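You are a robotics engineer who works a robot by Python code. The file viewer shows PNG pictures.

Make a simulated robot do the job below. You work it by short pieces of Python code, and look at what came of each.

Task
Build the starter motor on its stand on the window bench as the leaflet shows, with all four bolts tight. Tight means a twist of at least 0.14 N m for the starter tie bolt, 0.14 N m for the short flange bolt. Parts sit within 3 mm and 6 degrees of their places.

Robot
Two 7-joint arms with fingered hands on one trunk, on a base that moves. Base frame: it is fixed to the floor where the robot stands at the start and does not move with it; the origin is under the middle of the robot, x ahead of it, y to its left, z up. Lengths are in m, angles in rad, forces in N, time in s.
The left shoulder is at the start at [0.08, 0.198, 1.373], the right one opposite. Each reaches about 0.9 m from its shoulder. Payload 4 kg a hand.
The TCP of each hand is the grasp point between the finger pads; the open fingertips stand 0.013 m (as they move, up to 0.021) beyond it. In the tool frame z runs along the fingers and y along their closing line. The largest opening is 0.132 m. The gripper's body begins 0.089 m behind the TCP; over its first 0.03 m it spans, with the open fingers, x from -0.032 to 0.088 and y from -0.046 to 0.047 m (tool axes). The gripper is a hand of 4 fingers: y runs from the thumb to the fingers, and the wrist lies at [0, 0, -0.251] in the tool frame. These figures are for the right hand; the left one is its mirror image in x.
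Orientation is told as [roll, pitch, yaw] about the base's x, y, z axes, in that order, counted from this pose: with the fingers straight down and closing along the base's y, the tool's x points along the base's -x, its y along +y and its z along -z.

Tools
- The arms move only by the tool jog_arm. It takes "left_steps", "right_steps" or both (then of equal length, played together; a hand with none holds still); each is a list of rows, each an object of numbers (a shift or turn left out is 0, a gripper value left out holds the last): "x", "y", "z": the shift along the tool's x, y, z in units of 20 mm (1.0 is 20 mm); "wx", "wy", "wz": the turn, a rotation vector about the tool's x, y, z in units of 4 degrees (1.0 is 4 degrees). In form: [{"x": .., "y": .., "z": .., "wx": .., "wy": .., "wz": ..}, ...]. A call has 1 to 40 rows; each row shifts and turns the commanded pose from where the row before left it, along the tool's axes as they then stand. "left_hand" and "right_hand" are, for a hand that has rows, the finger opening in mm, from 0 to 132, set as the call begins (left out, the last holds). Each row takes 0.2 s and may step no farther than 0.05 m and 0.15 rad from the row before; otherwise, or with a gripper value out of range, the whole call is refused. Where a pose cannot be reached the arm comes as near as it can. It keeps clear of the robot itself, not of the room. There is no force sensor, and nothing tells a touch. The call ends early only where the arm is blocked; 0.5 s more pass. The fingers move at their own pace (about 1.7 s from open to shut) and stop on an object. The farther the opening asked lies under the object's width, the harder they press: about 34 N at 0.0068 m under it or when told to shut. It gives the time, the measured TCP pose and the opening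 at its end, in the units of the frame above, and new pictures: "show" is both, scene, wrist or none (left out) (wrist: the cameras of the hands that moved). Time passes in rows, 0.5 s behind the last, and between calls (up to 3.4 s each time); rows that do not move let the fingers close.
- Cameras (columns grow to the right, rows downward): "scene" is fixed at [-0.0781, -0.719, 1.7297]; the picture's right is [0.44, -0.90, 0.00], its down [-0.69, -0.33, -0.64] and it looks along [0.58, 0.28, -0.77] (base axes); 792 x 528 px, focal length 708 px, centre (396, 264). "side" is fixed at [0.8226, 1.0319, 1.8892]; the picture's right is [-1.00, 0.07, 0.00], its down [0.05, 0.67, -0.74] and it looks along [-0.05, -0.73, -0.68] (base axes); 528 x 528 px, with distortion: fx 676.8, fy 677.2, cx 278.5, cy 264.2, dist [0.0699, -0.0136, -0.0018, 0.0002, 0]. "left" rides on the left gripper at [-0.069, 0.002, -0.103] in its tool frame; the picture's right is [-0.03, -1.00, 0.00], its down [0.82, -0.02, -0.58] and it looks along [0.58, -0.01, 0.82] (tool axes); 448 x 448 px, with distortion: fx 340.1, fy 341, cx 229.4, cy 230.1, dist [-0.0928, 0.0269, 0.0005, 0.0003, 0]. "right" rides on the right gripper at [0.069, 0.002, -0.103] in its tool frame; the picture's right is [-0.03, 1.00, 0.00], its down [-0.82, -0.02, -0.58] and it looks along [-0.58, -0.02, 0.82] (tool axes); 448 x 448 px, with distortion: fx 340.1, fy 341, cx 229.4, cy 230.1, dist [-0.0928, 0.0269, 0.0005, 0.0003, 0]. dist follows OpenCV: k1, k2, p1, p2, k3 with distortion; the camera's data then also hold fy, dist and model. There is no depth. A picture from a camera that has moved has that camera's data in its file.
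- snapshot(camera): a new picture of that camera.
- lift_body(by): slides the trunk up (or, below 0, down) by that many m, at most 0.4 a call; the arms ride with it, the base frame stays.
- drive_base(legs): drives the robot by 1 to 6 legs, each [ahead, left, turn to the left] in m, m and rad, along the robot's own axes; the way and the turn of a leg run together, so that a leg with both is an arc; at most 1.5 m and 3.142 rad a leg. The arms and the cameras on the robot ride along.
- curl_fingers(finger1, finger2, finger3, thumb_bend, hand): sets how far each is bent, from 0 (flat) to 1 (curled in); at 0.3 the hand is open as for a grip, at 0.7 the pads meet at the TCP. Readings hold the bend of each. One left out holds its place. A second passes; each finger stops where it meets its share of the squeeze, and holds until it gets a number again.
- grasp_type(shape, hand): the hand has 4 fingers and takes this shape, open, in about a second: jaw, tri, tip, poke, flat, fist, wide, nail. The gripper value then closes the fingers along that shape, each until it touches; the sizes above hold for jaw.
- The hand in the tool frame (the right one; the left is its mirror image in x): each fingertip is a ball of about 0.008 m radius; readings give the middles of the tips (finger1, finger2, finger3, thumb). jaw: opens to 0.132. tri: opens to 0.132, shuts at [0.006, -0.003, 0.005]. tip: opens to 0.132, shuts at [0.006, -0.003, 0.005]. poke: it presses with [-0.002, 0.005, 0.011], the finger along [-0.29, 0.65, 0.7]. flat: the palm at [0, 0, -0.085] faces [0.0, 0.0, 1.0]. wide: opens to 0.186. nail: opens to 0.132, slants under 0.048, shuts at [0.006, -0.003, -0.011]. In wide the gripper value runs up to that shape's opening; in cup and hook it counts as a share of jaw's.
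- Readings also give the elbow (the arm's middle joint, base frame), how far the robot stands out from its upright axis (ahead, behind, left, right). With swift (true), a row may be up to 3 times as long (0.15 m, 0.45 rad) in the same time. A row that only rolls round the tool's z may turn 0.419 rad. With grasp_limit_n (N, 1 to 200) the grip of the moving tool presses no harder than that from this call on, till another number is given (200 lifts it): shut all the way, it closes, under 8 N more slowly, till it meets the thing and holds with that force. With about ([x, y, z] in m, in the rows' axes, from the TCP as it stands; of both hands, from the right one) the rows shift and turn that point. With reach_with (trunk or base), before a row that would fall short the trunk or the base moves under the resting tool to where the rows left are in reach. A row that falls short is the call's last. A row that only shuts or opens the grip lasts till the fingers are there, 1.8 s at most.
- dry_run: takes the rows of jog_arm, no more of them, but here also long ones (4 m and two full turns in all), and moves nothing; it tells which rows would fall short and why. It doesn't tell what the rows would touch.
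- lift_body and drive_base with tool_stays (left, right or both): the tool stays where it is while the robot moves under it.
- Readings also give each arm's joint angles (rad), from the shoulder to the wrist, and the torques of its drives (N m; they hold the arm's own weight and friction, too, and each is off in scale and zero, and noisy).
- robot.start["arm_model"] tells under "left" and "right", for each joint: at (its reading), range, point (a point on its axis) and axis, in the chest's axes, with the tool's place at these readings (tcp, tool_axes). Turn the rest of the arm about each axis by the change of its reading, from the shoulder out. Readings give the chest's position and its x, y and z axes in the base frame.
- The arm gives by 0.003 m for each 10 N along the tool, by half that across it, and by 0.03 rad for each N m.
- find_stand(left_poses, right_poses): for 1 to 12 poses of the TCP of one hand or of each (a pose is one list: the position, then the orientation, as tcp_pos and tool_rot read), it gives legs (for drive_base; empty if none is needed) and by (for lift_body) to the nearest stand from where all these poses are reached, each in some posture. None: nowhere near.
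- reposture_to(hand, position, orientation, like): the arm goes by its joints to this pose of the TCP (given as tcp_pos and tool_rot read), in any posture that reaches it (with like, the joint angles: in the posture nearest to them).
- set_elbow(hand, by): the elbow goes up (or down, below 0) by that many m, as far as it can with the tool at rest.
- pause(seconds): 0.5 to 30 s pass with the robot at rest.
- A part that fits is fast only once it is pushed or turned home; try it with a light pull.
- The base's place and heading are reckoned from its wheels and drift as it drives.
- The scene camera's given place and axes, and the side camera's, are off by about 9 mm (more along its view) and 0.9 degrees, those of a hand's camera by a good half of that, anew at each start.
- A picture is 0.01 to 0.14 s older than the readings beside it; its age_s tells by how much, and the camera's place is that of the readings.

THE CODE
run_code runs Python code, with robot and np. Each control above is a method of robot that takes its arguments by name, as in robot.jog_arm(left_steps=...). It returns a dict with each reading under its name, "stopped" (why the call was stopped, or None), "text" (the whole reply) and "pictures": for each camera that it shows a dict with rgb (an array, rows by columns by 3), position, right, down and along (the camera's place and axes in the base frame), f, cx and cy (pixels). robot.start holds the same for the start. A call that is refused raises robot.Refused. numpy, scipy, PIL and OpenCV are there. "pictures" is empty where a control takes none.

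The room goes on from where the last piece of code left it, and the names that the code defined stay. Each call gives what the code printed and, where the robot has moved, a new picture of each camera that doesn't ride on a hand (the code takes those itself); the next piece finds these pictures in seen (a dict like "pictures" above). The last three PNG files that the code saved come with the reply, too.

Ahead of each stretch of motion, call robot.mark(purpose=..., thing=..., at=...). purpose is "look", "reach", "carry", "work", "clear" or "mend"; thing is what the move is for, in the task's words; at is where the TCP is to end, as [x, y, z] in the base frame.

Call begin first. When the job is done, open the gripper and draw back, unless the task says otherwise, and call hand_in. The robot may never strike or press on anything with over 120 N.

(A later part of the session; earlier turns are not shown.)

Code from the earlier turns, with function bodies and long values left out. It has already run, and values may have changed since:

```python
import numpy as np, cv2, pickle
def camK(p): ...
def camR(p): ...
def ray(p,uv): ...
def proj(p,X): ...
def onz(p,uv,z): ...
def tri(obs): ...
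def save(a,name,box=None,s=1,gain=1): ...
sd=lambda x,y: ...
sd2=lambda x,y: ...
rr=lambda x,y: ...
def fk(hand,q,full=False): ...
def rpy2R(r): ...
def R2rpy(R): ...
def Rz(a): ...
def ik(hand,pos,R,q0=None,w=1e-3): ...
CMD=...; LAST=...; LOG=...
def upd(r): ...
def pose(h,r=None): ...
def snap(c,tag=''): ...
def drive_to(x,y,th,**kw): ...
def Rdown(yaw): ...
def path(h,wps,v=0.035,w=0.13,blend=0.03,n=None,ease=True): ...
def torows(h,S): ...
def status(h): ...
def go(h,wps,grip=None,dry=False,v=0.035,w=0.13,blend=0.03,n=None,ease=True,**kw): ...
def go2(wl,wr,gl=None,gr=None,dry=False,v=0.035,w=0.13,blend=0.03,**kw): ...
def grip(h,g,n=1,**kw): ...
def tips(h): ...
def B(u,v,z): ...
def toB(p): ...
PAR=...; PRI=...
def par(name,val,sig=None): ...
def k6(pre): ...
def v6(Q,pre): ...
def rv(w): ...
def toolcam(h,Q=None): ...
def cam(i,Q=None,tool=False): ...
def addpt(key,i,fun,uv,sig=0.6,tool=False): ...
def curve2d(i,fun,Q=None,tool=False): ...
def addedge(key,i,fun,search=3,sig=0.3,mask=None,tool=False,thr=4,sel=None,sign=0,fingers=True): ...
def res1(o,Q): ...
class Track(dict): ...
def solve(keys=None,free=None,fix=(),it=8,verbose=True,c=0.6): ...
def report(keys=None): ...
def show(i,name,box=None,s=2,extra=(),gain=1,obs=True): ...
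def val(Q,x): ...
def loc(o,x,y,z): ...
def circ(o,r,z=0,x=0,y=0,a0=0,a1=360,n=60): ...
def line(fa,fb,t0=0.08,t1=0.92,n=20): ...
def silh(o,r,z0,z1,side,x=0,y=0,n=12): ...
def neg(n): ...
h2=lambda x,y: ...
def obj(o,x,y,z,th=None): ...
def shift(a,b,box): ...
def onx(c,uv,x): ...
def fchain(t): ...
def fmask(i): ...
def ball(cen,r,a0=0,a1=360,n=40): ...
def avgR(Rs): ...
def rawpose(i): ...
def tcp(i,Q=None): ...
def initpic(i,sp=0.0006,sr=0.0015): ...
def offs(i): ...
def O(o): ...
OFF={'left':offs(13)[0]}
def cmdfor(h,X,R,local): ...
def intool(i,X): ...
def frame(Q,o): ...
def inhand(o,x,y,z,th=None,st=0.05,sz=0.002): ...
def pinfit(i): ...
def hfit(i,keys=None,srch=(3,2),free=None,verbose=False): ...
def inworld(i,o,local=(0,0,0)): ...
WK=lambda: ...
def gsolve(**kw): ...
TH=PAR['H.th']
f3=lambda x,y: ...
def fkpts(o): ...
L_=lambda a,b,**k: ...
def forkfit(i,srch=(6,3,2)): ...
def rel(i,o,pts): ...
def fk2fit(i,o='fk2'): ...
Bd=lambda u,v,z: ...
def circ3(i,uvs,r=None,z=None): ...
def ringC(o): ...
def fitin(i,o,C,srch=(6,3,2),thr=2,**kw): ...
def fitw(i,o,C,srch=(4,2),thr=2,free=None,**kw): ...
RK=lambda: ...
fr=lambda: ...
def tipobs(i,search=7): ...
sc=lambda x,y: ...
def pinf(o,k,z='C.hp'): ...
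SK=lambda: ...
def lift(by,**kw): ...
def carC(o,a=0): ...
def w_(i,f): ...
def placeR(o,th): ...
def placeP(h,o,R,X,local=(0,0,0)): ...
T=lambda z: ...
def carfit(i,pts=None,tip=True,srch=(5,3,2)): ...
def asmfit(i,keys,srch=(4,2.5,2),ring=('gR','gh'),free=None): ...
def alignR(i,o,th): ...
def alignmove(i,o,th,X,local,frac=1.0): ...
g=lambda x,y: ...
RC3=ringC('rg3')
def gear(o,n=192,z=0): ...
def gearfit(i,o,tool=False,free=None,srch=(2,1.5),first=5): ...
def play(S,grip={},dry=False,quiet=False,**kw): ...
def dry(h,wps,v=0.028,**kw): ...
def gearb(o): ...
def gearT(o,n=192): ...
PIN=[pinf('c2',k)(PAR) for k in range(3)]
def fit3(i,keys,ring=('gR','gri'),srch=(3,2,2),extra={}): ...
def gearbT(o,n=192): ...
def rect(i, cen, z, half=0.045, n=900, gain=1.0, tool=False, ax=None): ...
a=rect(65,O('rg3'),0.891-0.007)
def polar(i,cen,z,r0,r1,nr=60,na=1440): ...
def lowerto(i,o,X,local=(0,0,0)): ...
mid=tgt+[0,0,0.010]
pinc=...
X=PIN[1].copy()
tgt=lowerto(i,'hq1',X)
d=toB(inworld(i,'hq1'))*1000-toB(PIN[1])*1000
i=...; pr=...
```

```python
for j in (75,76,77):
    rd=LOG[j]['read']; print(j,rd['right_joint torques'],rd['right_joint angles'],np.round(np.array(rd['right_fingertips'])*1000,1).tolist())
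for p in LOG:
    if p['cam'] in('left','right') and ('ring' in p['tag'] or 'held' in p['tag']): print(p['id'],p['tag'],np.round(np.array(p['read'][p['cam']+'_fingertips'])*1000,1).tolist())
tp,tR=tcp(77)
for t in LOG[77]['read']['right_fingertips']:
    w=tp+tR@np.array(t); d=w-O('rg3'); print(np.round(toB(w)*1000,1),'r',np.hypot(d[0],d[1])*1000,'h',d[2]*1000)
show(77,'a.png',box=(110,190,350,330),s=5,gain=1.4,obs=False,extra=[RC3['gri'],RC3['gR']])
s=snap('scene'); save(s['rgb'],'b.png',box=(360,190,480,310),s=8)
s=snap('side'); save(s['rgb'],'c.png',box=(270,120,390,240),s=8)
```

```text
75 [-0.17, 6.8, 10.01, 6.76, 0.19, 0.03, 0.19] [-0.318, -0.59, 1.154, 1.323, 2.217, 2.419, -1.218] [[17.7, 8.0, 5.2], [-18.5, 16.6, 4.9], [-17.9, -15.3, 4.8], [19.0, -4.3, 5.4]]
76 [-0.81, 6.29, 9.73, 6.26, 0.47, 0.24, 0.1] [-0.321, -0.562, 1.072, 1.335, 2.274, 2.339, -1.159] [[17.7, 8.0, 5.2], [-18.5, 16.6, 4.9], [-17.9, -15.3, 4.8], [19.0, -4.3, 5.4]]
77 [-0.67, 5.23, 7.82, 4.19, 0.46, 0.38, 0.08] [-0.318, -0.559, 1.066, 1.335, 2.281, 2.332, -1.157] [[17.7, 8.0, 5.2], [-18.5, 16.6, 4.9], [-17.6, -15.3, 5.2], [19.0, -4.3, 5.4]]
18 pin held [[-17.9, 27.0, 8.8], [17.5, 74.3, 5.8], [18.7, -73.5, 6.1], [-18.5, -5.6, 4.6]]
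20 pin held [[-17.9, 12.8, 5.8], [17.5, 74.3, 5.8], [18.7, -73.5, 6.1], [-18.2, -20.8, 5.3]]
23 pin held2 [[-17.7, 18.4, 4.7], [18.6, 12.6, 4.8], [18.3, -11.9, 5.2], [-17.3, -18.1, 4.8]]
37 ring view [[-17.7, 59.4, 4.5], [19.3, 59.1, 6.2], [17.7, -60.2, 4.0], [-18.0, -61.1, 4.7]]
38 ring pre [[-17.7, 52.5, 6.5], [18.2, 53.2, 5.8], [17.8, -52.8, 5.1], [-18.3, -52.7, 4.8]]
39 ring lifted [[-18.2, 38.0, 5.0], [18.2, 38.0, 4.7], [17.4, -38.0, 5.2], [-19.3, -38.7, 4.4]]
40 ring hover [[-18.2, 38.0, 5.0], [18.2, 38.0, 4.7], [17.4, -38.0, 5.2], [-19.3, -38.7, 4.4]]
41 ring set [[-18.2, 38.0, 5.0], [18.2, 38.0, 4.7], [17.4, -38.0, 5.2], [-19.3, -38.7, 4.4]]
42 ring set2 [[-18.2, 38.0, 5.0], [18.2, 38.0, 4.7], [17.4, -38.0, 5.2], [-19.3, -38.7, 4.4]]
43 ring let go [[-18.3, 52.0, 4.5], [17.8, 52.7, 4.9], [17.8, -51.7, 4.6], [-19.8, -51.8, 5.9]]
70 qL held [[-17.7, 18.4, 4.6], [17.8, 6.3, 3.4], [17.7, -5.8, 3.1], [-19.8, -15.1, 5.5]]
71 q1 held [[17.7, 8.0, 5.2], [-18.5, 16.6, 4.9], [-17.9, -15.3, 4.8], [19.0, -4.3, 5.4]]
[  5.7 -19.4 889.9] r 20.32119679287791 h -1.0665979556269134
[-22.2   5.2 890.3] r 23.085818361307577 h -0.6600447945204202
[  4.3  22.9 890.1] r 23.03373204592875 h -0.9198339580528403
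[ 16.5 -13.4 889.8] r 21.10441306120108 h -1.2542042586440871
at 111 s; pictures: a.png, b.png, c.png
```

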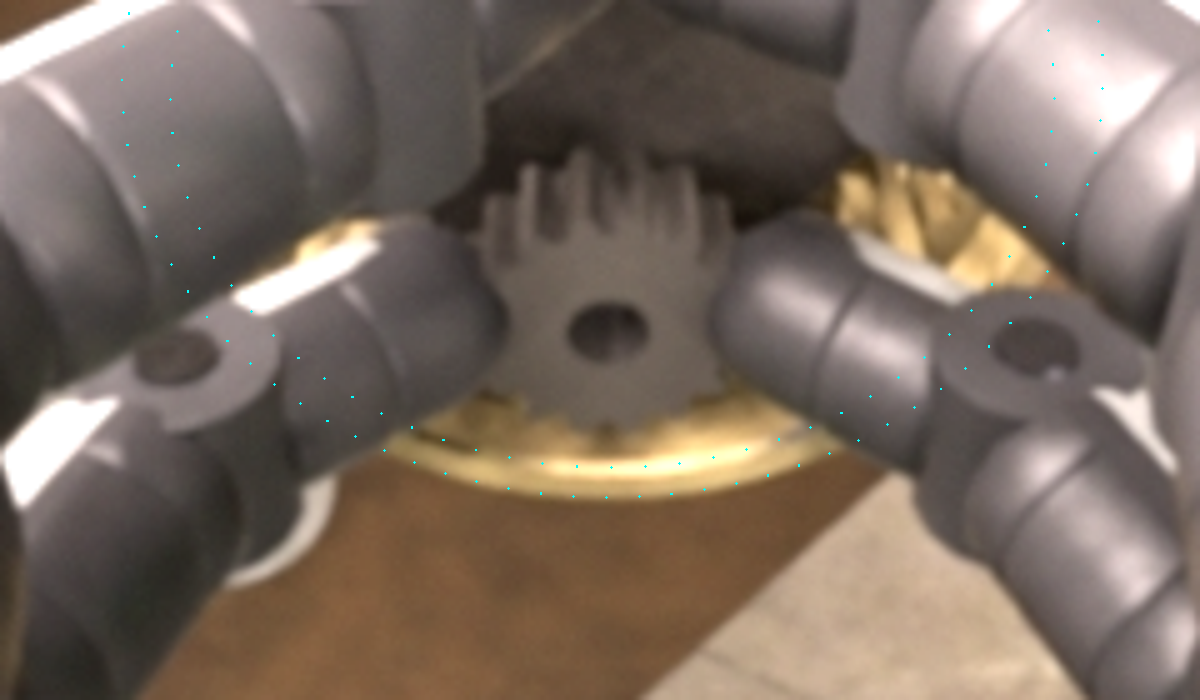

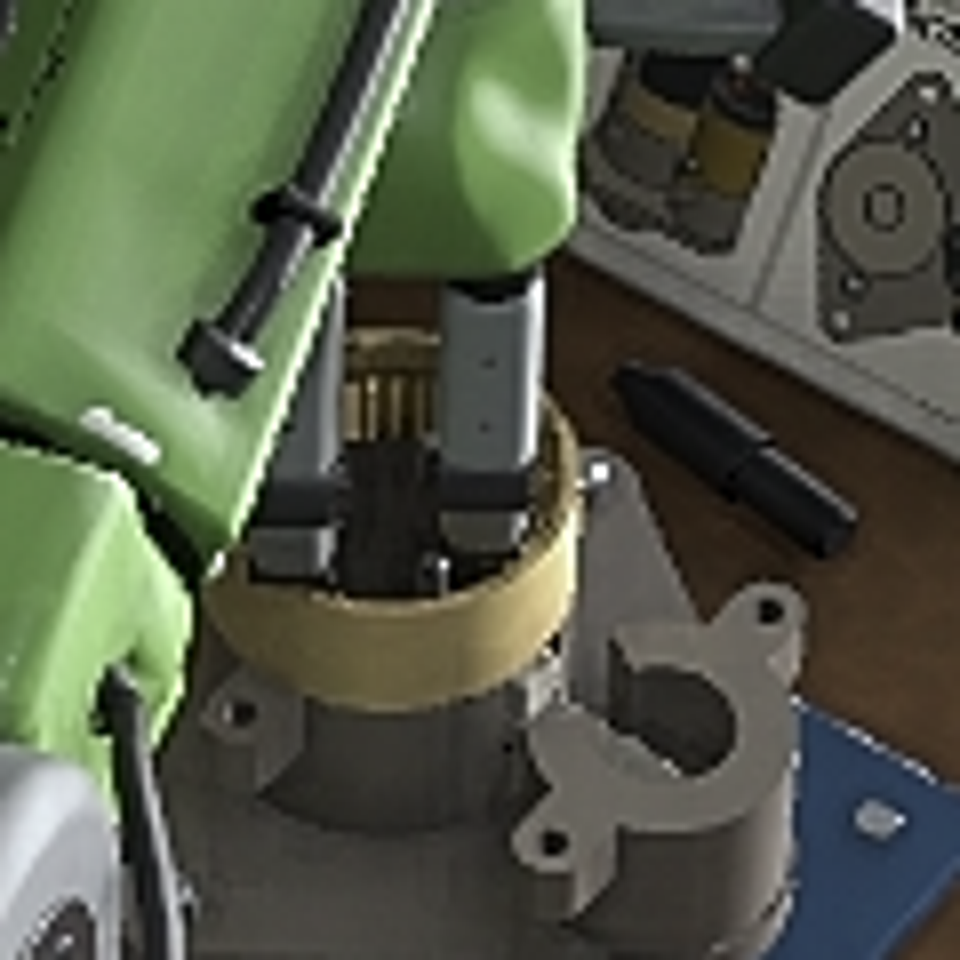

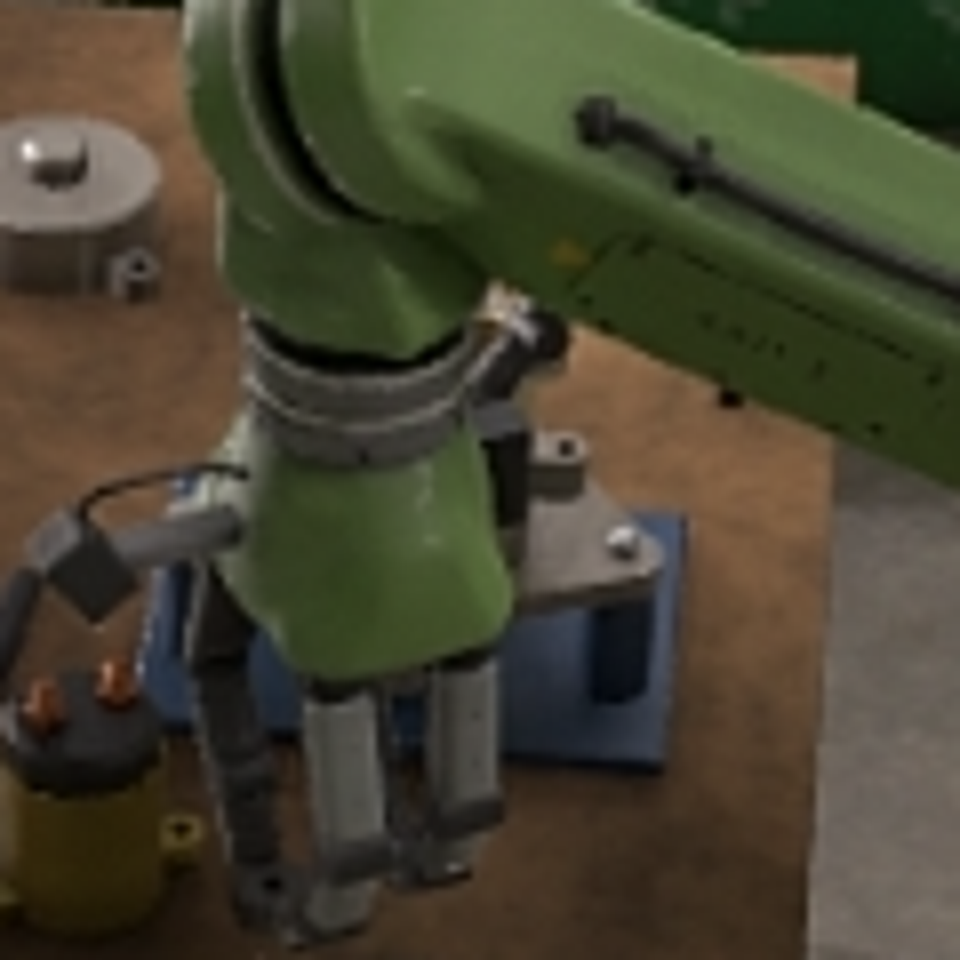

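```python
robot.mark(purpose='carry',thing='planet gear',at=[float(x) for x in CMD['right'][0]+[0,0,0.0042]])
r=go('right',[(CMD['right'][0]+[0,0,0.0042],None)],n=2)
KR=['r4','hF','sN','esN','eF','lF1','lF-1','lsN1','lsN-1']
def chk(h,o,k,keys,tag):
    p=snap(h,tag); i=p['id']; fit3(i,keys,ring=('gR',)); gearfit(i,o,tool=True,first=0)
    d=toB(inworld(i,o))*1000-toB(PIN[k])*1000; print('planet-pin',d,LAST[h+'_joint torques']); return i,d
i,d=chk('right','hq1',1,KR,'q1 above pin'); tips('right')
if np.hypot(d[0],d[1])<0.5:
    robot.mark(purpose='clear',thing='planet gear',at=[float(x) for x in CMD['right'][0]])
    grip('right',24,n=1)
    pr=snap('right','q1 released'); i=pr['id']
show(i,'a.png',s=2,gain=1.3)
```

```text
right pos [ 0.6027 -0.4102  0.8955] rpy [ 0.002 -0.001  1.984] | meas-cmd mm [ 2.5  1.6 -0.3] mrad [ 0.1  2.2 -0.4] w 0.0027 t 112.2
r4@80:0.79/38 hF@80:0.24/14 sN@80:0.19/14 esN@80:0.23/12 eF@80:0.28/11 lF1@80:0.11/6 lF-1@80:0.10/6 lsN1@80:0.32/6 lsN-1@80:0.23/6 rg3gR@80:0.48/31
pic corr [ 0.7854 -0.8933  0.9084  1.8045  0.4234 -0.1491] off [ 2.3932 -0.9257  1.515 ] [ 1.3757  2.5447 -0.1435]
hq1.th=179.03(8.38) hq1.tx=14.41(12.02) hq1.ty=18.94(8.20) hq1.x=-19.49(0.31) hq1.y=0.47(0.05) hq1.z=3.94(0.37)
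hq1h@80:0.34/20 hq1g@80:0.65/96
planet-pin [ 0.7152 -0.3293 13.0745] [-0.53, 7.0, 10.05, 6.36, 0.07, 0.21, 0.16]
tips [[17.7, 8.0, 5.2], [-18.5, 16.6, 4.9], [-18.0, -16.7, 4.7], [19.0, -4.3, 5.4]] [0.7, 0.65, 0.66, 0.7] jaw
at 112 s; pictures: scene, side, a.png
```

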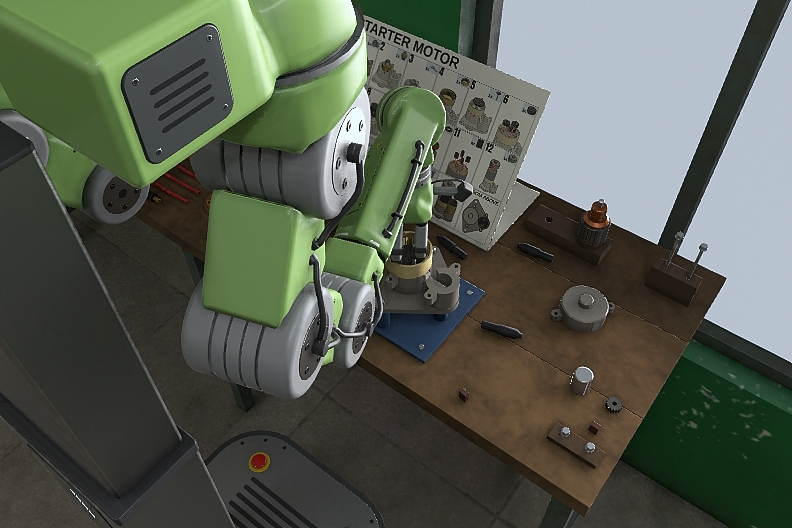

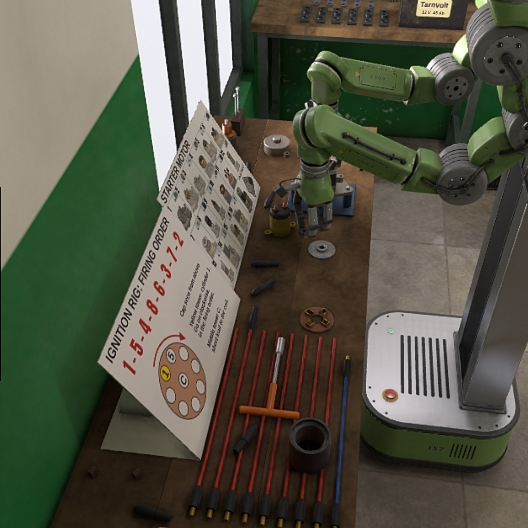

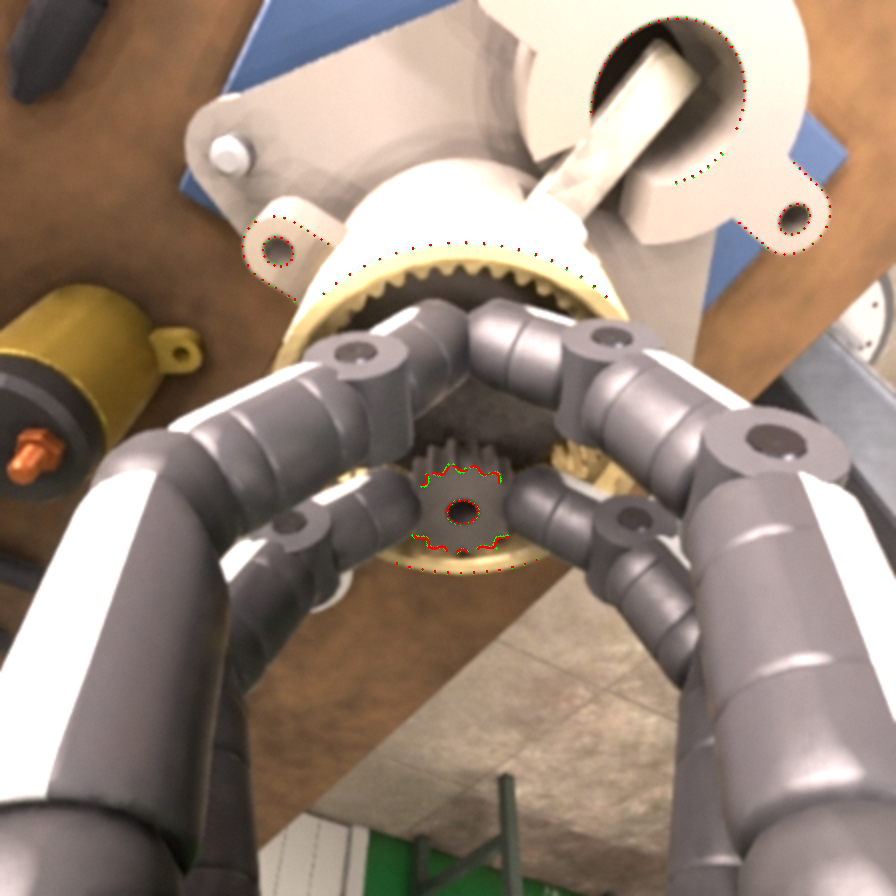

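```python
r=go('right',[(CMD['right'][0]+Bd(-0.8,0.35,0.7),None)],n=1)
i,d=chk('right','hq1',1,KR,'q1 above pin')
if np.hypot(d[0],d[1])<0.55:
    robot.mark(purpose='clear',thing='planet gear',at=[float(x) for x in CMD['right'][0]])
    grip('right',24,n=1)
    pr=snap('right','q1 released'); i=pr['id']
show(i,'a.png',s=2,gain=1.3)
```

```text
right pos [ 0.6005 -0.4103  0.8964] rpy [ 0.002 -0.001  1.984] | meas-cmd mm [ 1.1  1.  -0.1] mrad [ 0.1  2.2 -0.4] w 0.0027 t 112.9
r4@81:0.75/37 hF@81:0.31/14 sN@81:0.18/14 esN@81:0.27/12 eF@81:0.29/11 lF1@81:0.11/6 lF-1@81:0.05/6 lsN1@81:0.47/6 lsN-1@81:0.20/6 rg3gR@81:0.30/30
pic corr [ 1.6065 -0.62    0.731   1.1302 -0.3115 -0.3859] off [ 2.5818 -0.9571  1.336 ] [ 0.6683  1.7758 -0.4671]
hq1.th=223.16(8.95) hq1.tx=8.23(13.17) hq1.ty=-16.27(9.19) hq1.x=-19.43(0.31) hq1.y=0.52(0.05) hq1.z=3.87(0.37)
hq1h@81:0.27/20 hq1g@81:0.75/74
planet-pin [ 0.1119 -0.0466 13.654 ] [0.59, 6.95, 10.39, 5.89, 0.11, 0.16, 0.06]
right pos [ 0.6018 -0.4106  0.8982] rpy [0.002 0.    1.981] | meas-cmd mm [2.4 0.7 1.7] mrad [-0.8  1.8 -3.4] w 0.0235 t 114.2
tips [[18.0, 19.6, 4.2], [-17.9, 19.6, 4.7], [-17.9, -20.1, 4.6], [18.3, -18.6, 4.8]] [0.63, 0.63, 0.63, 0.63]
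at 114 s; pictures: scene, side, a.png
```

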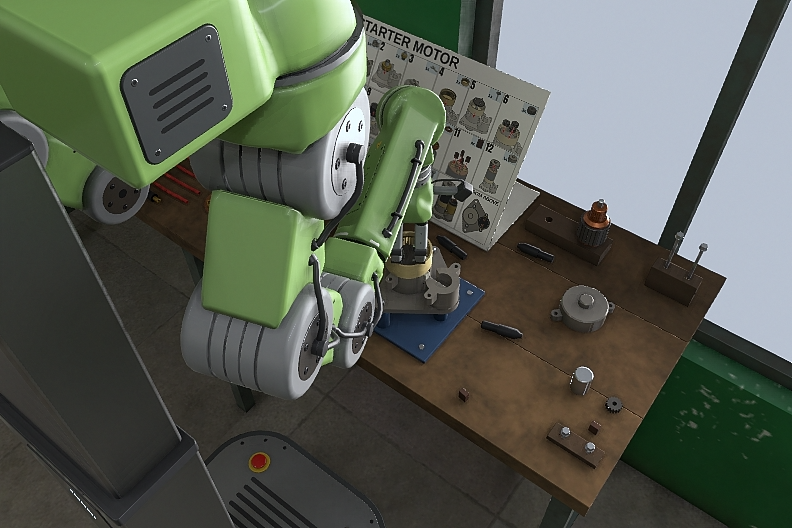

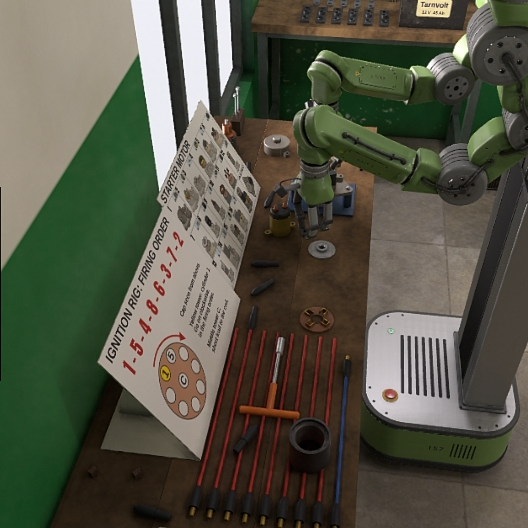

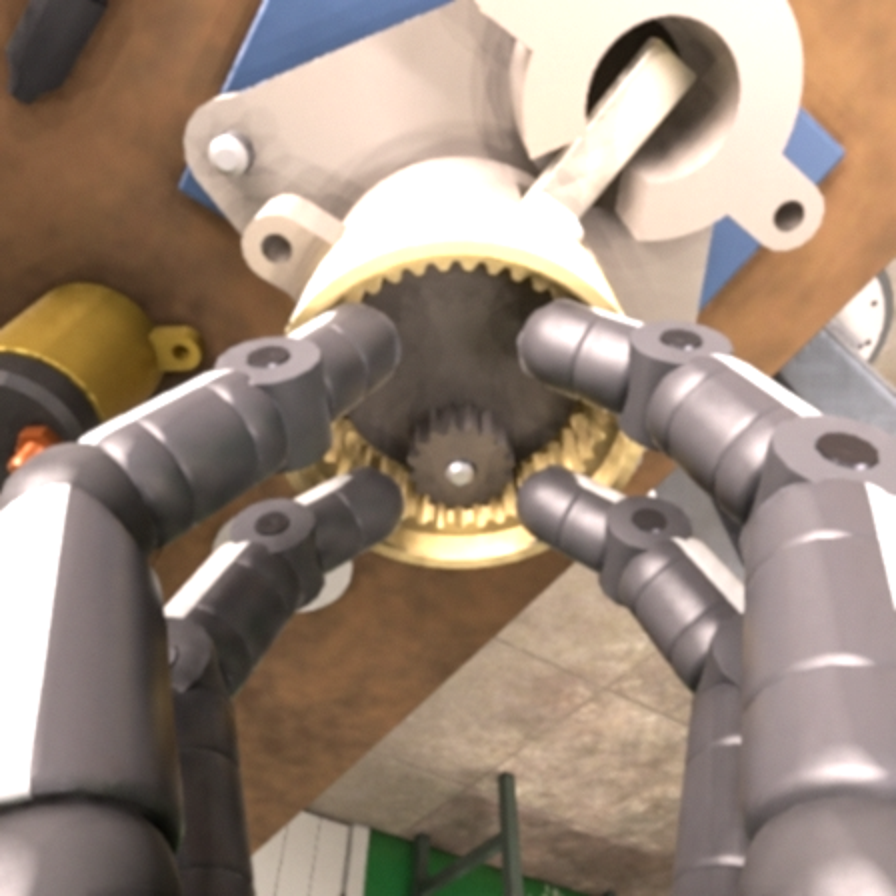

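```python
i0=pr['id']; sI=[p['id'] for p in LOG if p['cam']=='scene'][-1]
q2=onz(cam(sI),(614,403.5),0.770); print('pl2',toB(q2))
Rr2=Rdown(TH+np.radians(112)); OFF['right']=np.array([0.0012,-0.0005,0.0012])
tr=cmdfor('right',[q2[0],q2[1],0.770+0.04],Rr2,(-0.0195,0,0.004))
RL=Rdown(PAR['c2.th']+np.pi/3)
X=PIN[2].copy(); X[2]=0.9125
tl=X-RL@frame(PAR,'hqL')[0]; print(toB(tl),toB(tr))
wr=[(CMD['right'][0]+[0,0,0.04],None),(B(0.02,-0.2,0.935),None),(tr+[0,0,0.05],Rr2),(tr,Rr2)]
wl=[(B(0,0.27,0.935),None),(tl+Bd(0,30,18),RL),(tl,RL)]
dry('right',wr); dry('left',wl)
robot.mark(purpose='carry',thing='planet gears',at=[float(x) for x in tl])
r=go2(wl,wr,gr=34,v=0.03)
pl=snap('left','qL hover'); pr=snap('right','q2 pre')
show(pl['id'],'a.png',s=2,extra=[RC3['gR']]+pinc,gain=1.3); show(pr['id'],'b.png',s=2,extra=[q2[None]])
```

```text
pl2 [ 0.0223 -0.3752  0.77  ]
[-0.0141 -0.035   0.9165] [ 0.0283 -0.393   0.8128]
24 every row is in reach
16 left hand would fall short: row 10, 11, 12, 13, 14, 15, 16 (row 10: the arm would meet the other arm; short by 0.014 m and 0.035 rad; no clear posture reaches the last pose from here; it does with the base 0.0 m ahead and 0.1 to the left and the trunk moved by -0.15; with reach_with the robot looks for a place from which the rows are in reach)
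left pos [ 0.58   -0.4431  0.918 ] rpy [0.003 0.004 0.938] | meas-cmd mm [-0.   0.1  1.5] mrad [-1.4  4.8  0.8] w 0.0098 t 119.8
right pos [ 0.5513 -0.8007  0.8141] rpy [-0.004 -0.001  1.748] | meas-cmd mm [1.9 1.7 1.3] mrad [ 1.7 -3.8 -3.7] w 0.0339 t 119.8
at 120 s; pictures: scene, side, a.png, b.png
```

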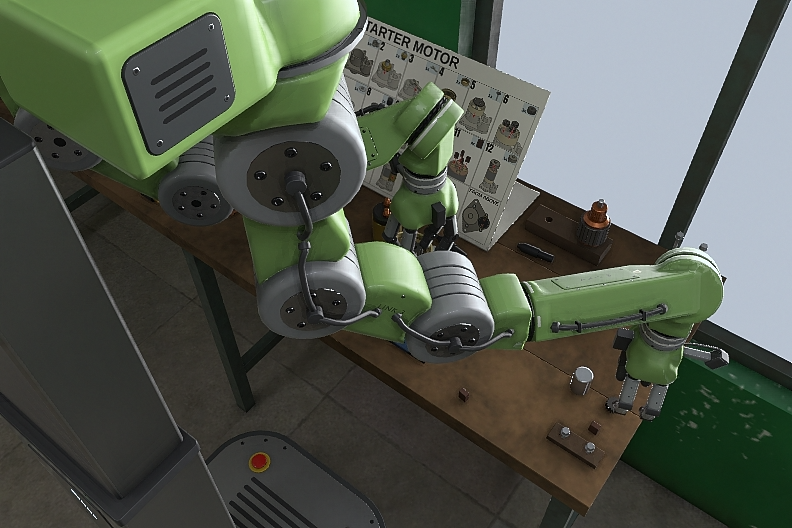

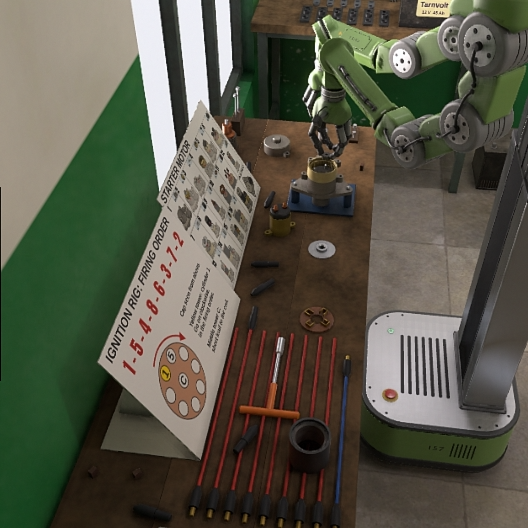

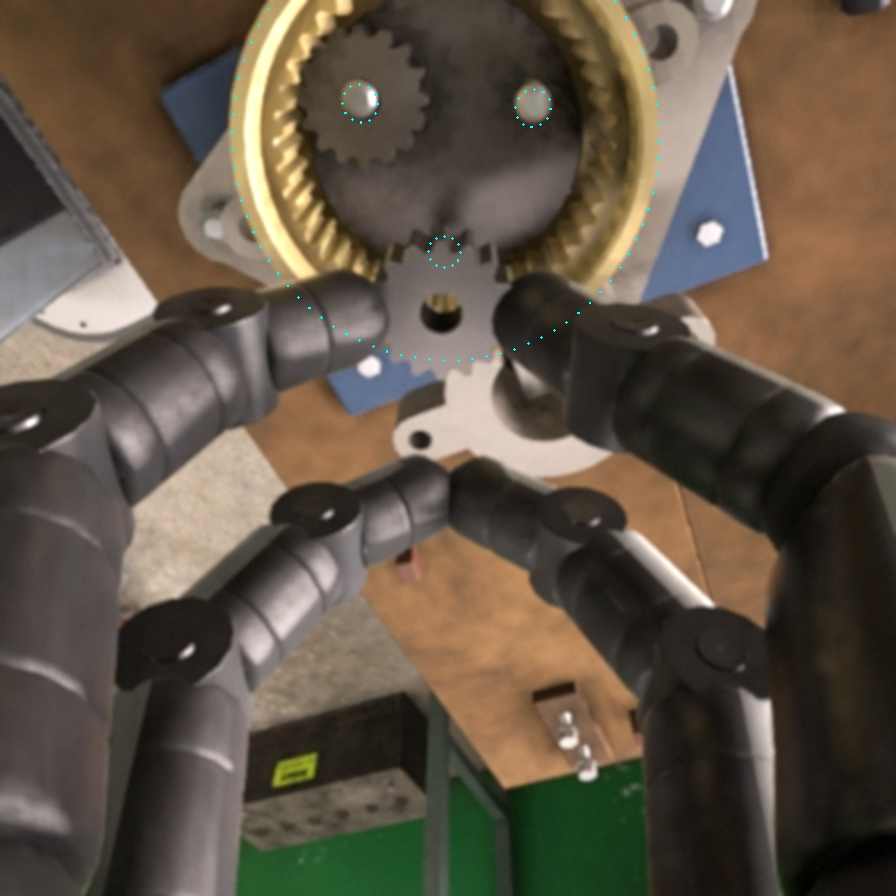

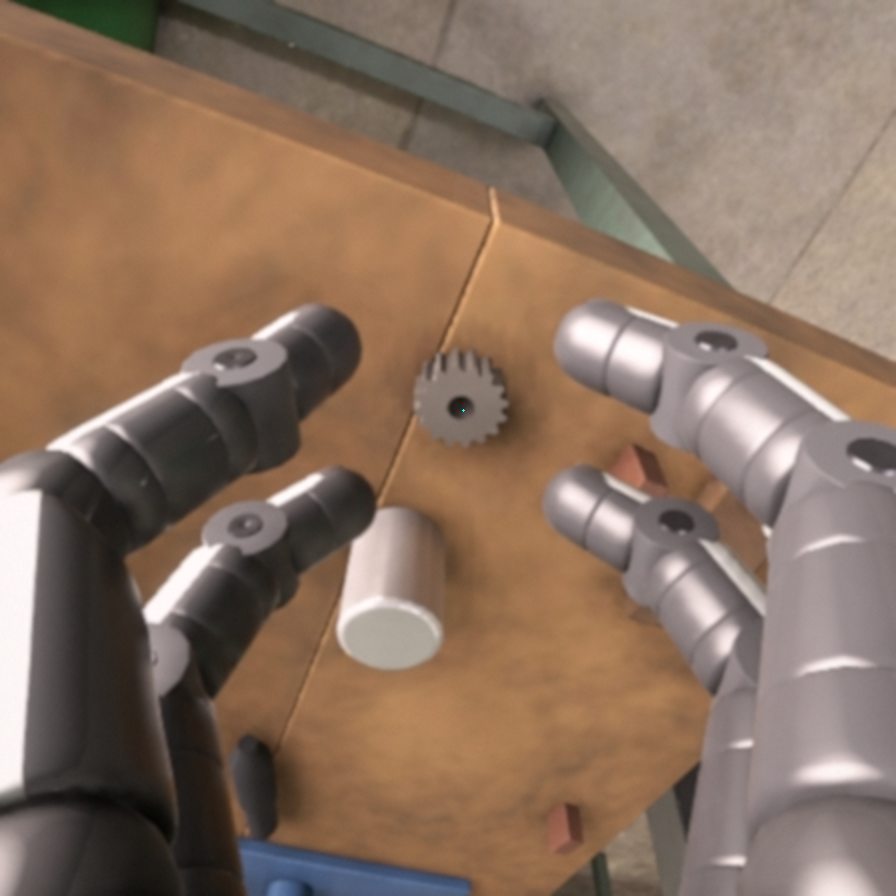

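```python
i=pl['id']; j=pr['id']
PINC={'pin%d'%k:circ('c2',0.003,lambda Q:Q['C.hp']-0.0006,x=PAR['C.rp']*np.cos(k*2*np.pi/3),y=PAR['C.rp']*np.sin(k*2*np.pi/3),n=14) for k in range(3)}
KL=['hF','sN','esN','eF']
fit3(i,KL,ring=('gR',),srch=(4,2.5,2))
PAR['hqL.z']=0.004; PRI['hqL.z']=(0.004,0.0005); PRI['hqL.tx']=(0,0.03); PRI['hqL.ty']=(0,0.03)
gearfit(i,'hqL',tool=True,first=0)
obj('s1',PIN[1][0],PIN[1][1],0.8793,0.0); PRI['s1.z']=(0.8793,0.001); gearfit(i,'s1',first=0,free=['s1.th']); gearfit(i,'s1',first=2)
print('seated planet',toB(O('s1'))*1000,'pin',toB(PIN[1])*1000,np.degrees(PAR['s1.th']-TH)%22.5)
print('planet-pin',toB(inworld(i,'hqL'))*1000-toB(PIN[2])*1000)
initpic(j); obj('q2',q2[0],q2[1],0.7703,0.0); PRI['q2.z']=(0.7703,0.0003); gearfit(j,'q2')
print('q2 in tool',intool(j,O('q2'))*1000,'teeth at',np.degrees(PAR['q2.th']-TH)%22.5, offs(j))
show(i,'a.png',box=(100,0,360,240),s=4,extra=list(PINC.values()),gain=1.3); show(j,'b.png',box=(190,160,270,240),s=8)
```

```text
hF@83:0.15/12 sN@83:0.67/14 esN@83:0.25/7 eF@83:0.31/3 rg3gR@83:0.43/32
pic corr [-0.224  -0.9385 -0.0647 -1.6521 -3.346   2.2403] off [-0.0499 -0.8329  1.5991] [-3.9591  0.7181  2.1374]
hqL.th=21.85(5.56) hqL.tx=0.16(16.63) hqL.ty=-26.95(12.30) hqL.x=-19.66(0.17) hqL.y=1.71(0.04) hqL.z=4.01(0.40)
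hqLh@83:0.76/20 hqLg@83:0.44/108
s1.th=62.18(6.49)
s1h@83:0.84/20 s1g@83:0.87/97
s1.th=168.76(6.36) s1.x=593.60(0.09) s1.y=-394.96(0.04) s1.z=878.47(0.48)
s1h@83:0.45/20 s1g@83:0.70/141
seated planet [-10.5348  14.9795 878.4652] pin [-10.5633  15.3518 880.3203] 21.302130553586494
planet-pin [ 0.1911 -0.5949 33.6671]
q2.th=-109.51(8.84) q2.x=548.02(0.06) q2.y=-784.63(0.17) q2.z=770.20(0.28)
q2h@84:0.17/20 q2g@84:0.40/162
q2 in tool [-17.56     0.2528  43.4176] teeth at 5.358602450391806 (array([0.0018, 0.0005, 0.0008]), array([ 0.0017, -0.0049, -0.0018]))
at 120 s; pictures: a.png, b.png
```

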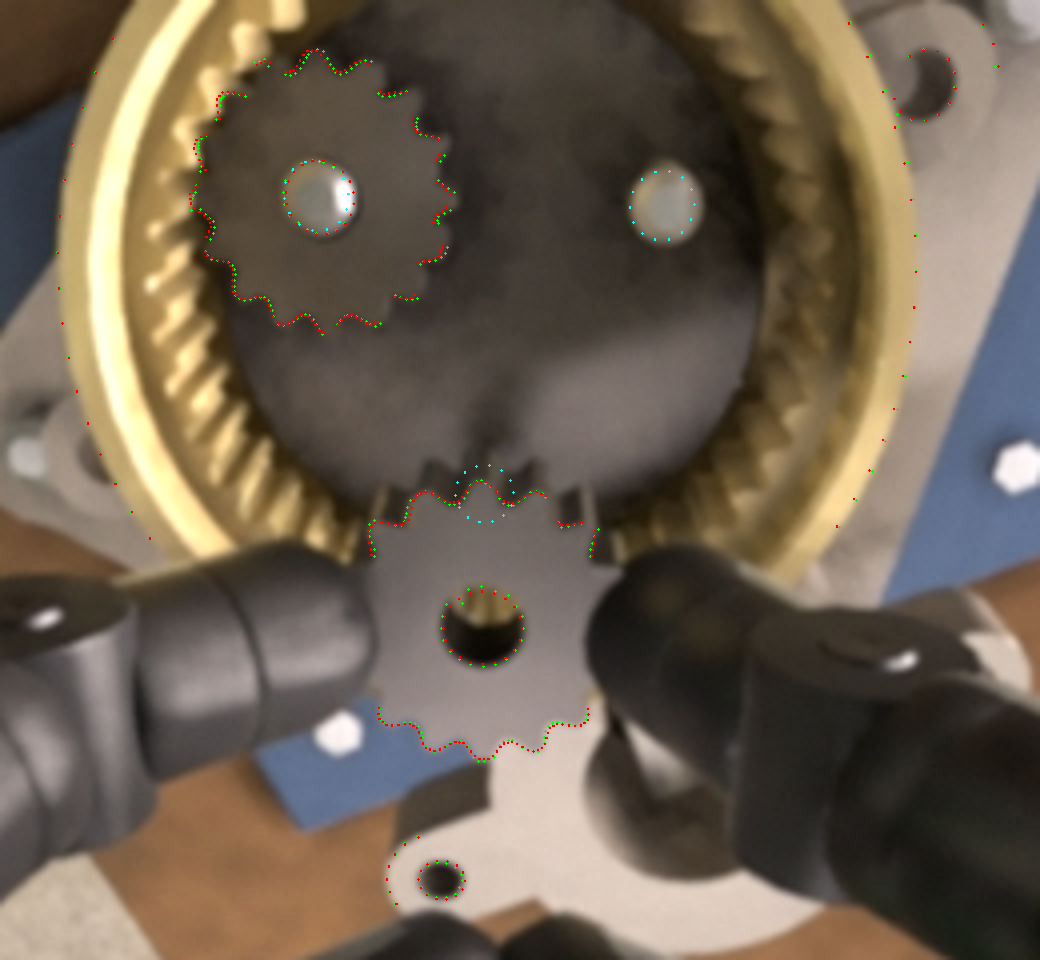

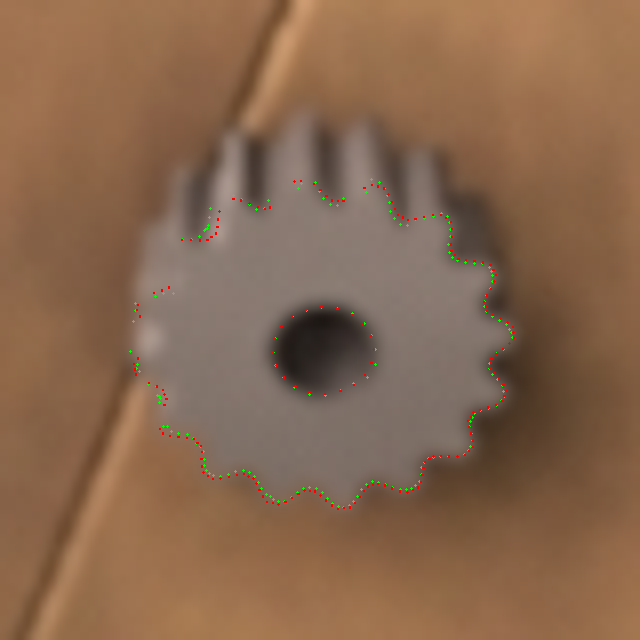

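```python
def toolto(i,X,local,R=None):
    # command that puts world point X at the tool point `local`, judged from picture i
    tp,tR=tcp(i); cp,cR=LOG[i]['cmd']; R=cR if R is None else R
    nR=R@cR.T@tR
    return cp+(np.array(X)-nR@np.array(local))-tp
Rr2=Rdown(TH+np.radians(120))
tr=toolto(j,O('q2'),(-0.0185,0,0.0042),Rr2)
X=PIN[2]+Bd(0,-0.15,0); X[2]=0.8940
tl=lowerto(i,'hqL',X); print((tl-CMD['left'][0])*1000,(tr-CMD['right'][0])*1000)
robot.mark(purpose='carry',thing='planet gears',at=[float(x) for x in tl])
r=go2([(tl+[0,0,0.008],None),(tl,None)],[(tr+[0,0,0.015],Rr2),(tr,Rr2)],v=0.009,blend=0.005)
i,d=chk('left','hqL',2,KL,'qL low')
pr=snap('right','q2 low'); j=pr['id']; initpic(j); inhand('hq2',-0.0185,0,0.0042,0.0,st=0.01,sz=0.0007); gearfit(j,'hq2',tool=True)
show(i,'a.png',s=2,extra=list(PINC.values()),gain=1.3); show(j,'b.png',s=2)
```

```text
[ -0.0975   0.4743 -19.9874] [  2.6117  -0.2713 -39.2191]
left pos [ 0.579  -0.4421  0.8978] rpy [0.    0.003 0.935] | meas-cmd mm [-0.9  0.6  1.3] mrad [-2.4  1.8 -2.2] w 0.0098 t 121.4
right pos [ 0.5536 -0.8009  0.7746] rpy [-0.002  0.003  1.889] | meas-cmd mm [1.6 1.8 1. ] mrad [-2.2 -2.8 -2.4] w 0.0339 t 121.4
hF@85:0.25/12 eF@85:0.58/4 rg3gR@85:0.27/39
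pic corr [ 0.0042  0.0928 -0.1396 -0.4177 -2.6737  0.0363] off [-1.0608 -0.1002  1.5518] [-2.747  -1.5473 -1.3923]
hqL.th=24.91(5.13) hqL.tx=20.37(16.49) hqL.ty=-14.65(12.44) hqL.x=-19.62(0.16) hqL.y=1.66(0.04) hqL.z=4.05(0.39)
hqLh@85:0.74/20 hqLg@85:0.36/114
planet-pin [-1.0289  0.2931 13.6425] [-0.78, 9.73, 11.8, 6.01, 0.1, -0.06, -0.01]
hq2.th=-36.91(8.52) hq2.tx=-0.98(8.07) hq2.ty=7.17(7.54) hq2.x=-18.96(0.38) hq2.y=-0.02(0.04) hq2.z=4.89(0.47)
hq2h@86:0.37/18 hq2g@86:0.41/170
at 121 s; pictures: scene, side, a.png, b.png
```

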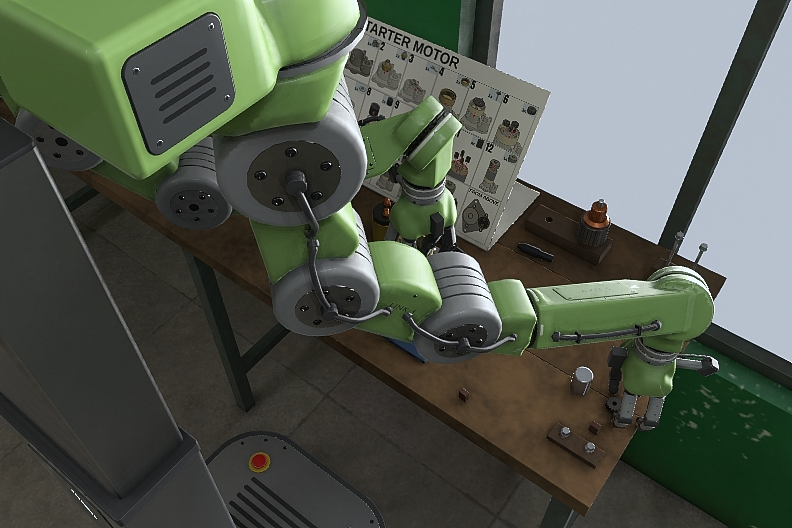

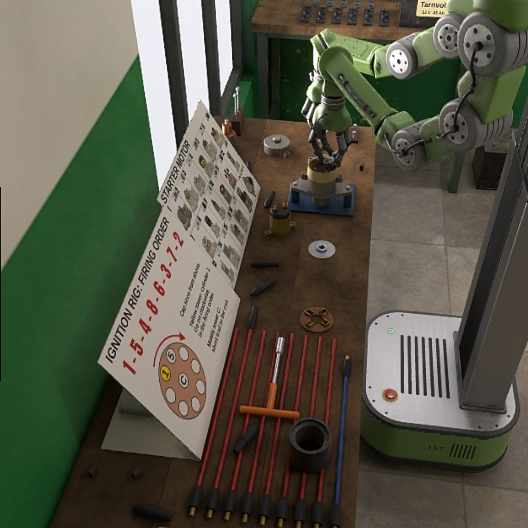

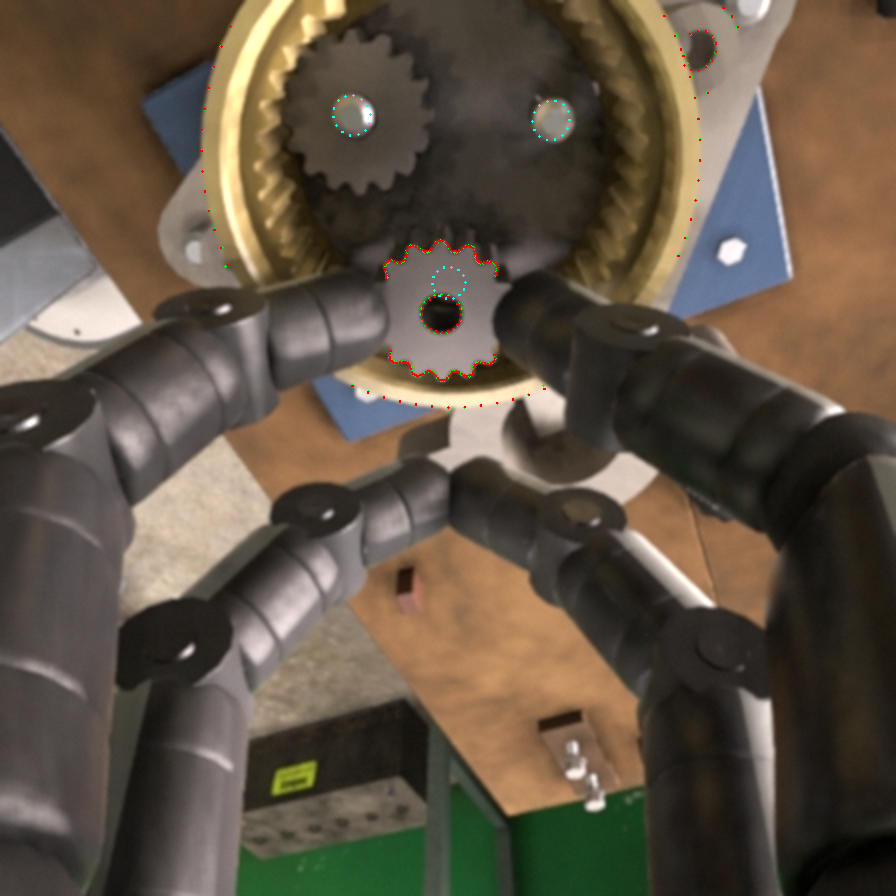

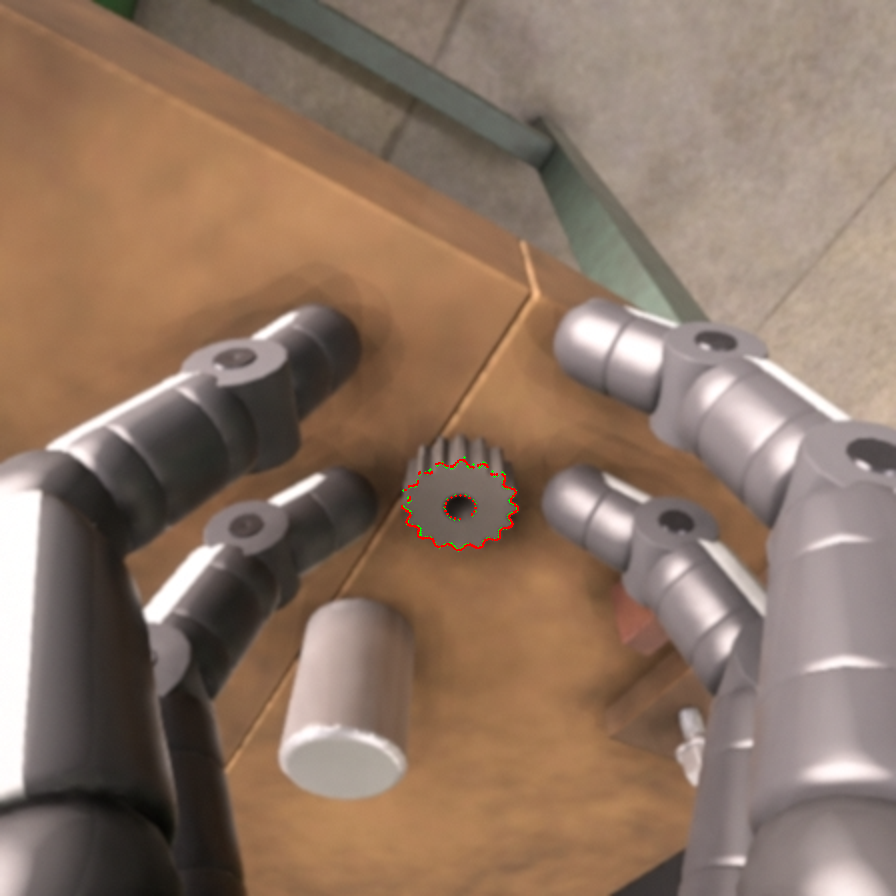

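```python
tp,tR=tcp(i); X=PIN[2]+Bd(0,-0.1,0); X[2]=0.8940
tl=toolto(i,X,(PAR['hqL.x'],0.0005,PAR['hqL.z'])); print((tl-CMD['left'][0])*1000)
robot.mark(purpose='reach',thing='planet gear',at=[float(x) for x in CMD['right'][0]])
S={'left':path('left',[(tl,None)],n=2)+[(tl,CMD['left'][1])]*6,'right':path('right',[(CMD['right'][0]-[0,0,0.0007],None)],n=1)}
r=play(S,{'left':17,'right':0},grasp_limit_n=6); tips('left'); tips('right')
i,d=chk('left','hqL',2,KL,'qL low')
pr=snap('right','q2 held'); j=pr['id']; initpic(j); gearfit(j,'hq2',tool=True,first=0)
show(i,'a.png',s=2,extra=list(PINC.values()),gain=1.3); show(j,'b.png',s=2)
```

```text
[-0.0036  0.0943  0.0339]
left pos [ 0.5791 -0.4428  0.8982] rpy [0.    0.001 0.935] | meas-cmd mm [-0.8 -0.2  1.7] mrad [-0.8  0.6 -2.2] w 0.0155 t 123.8
right pos [ 0.5534 -0.8004  0.7742] rpy [0.    0.003 1.889] | meas-cmd mm [1.4 2.3 1.3] mrad [-2.8 -0.9 -2.4] w 0.002 t 123.8
tips [[-17.8, 21.0, 4.6], [18.2, 8.8, 4.9], [18.5, -9.7, 4.2], [-19.6, -17.3, 4.6]] [0.62, 0.69, 0.69, 0.64] tip
tips [[18.1, 7.9, 4.8], [-18.5, 15.4, 5.0], [-18.1, -16.4, 5.5], [18.6, -3.3, 5.0]] [0.7, 0.65, 0.65, 0.7] jaw
hF@87:0.51/12 eF@87:0.24/8 rg3gR@87:1.26/34
pic corr [-0.3171  0.1357  0.2322 -1.0428  0.4792 -3.615 ] off [-0.0783  0.303   1.4815] [-1.421   1.4962 -5.236 ]
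hqL.th=72.33(7.35) hqL.tx=-21.40(21.30) hqL.ty=19.26(17.46) hqL.x=-19.80(0.18) hqL.y=1.51(0.07) hqL.z=4.04(0.43)
hqLg@87:0.74/60
planet-pin [ 0.0999  1.0505 13.5987] [-1.75, 9.81, 11.16, 5.28, 0.61, 0.29, 0.02]
hq2.th=-100.92(8.10) hq2.tx=0.53(8.43) hq2.ty=3.97(7.30) hq2.x=-18.06(0.42) hq2.y=-0.08(0.05) hq2.z=4.29(0.52)
hq2h@88:0.37/20 hq2g@88:0.47/102
at 124 s; pictures: scene, side, a.png, b.png
```

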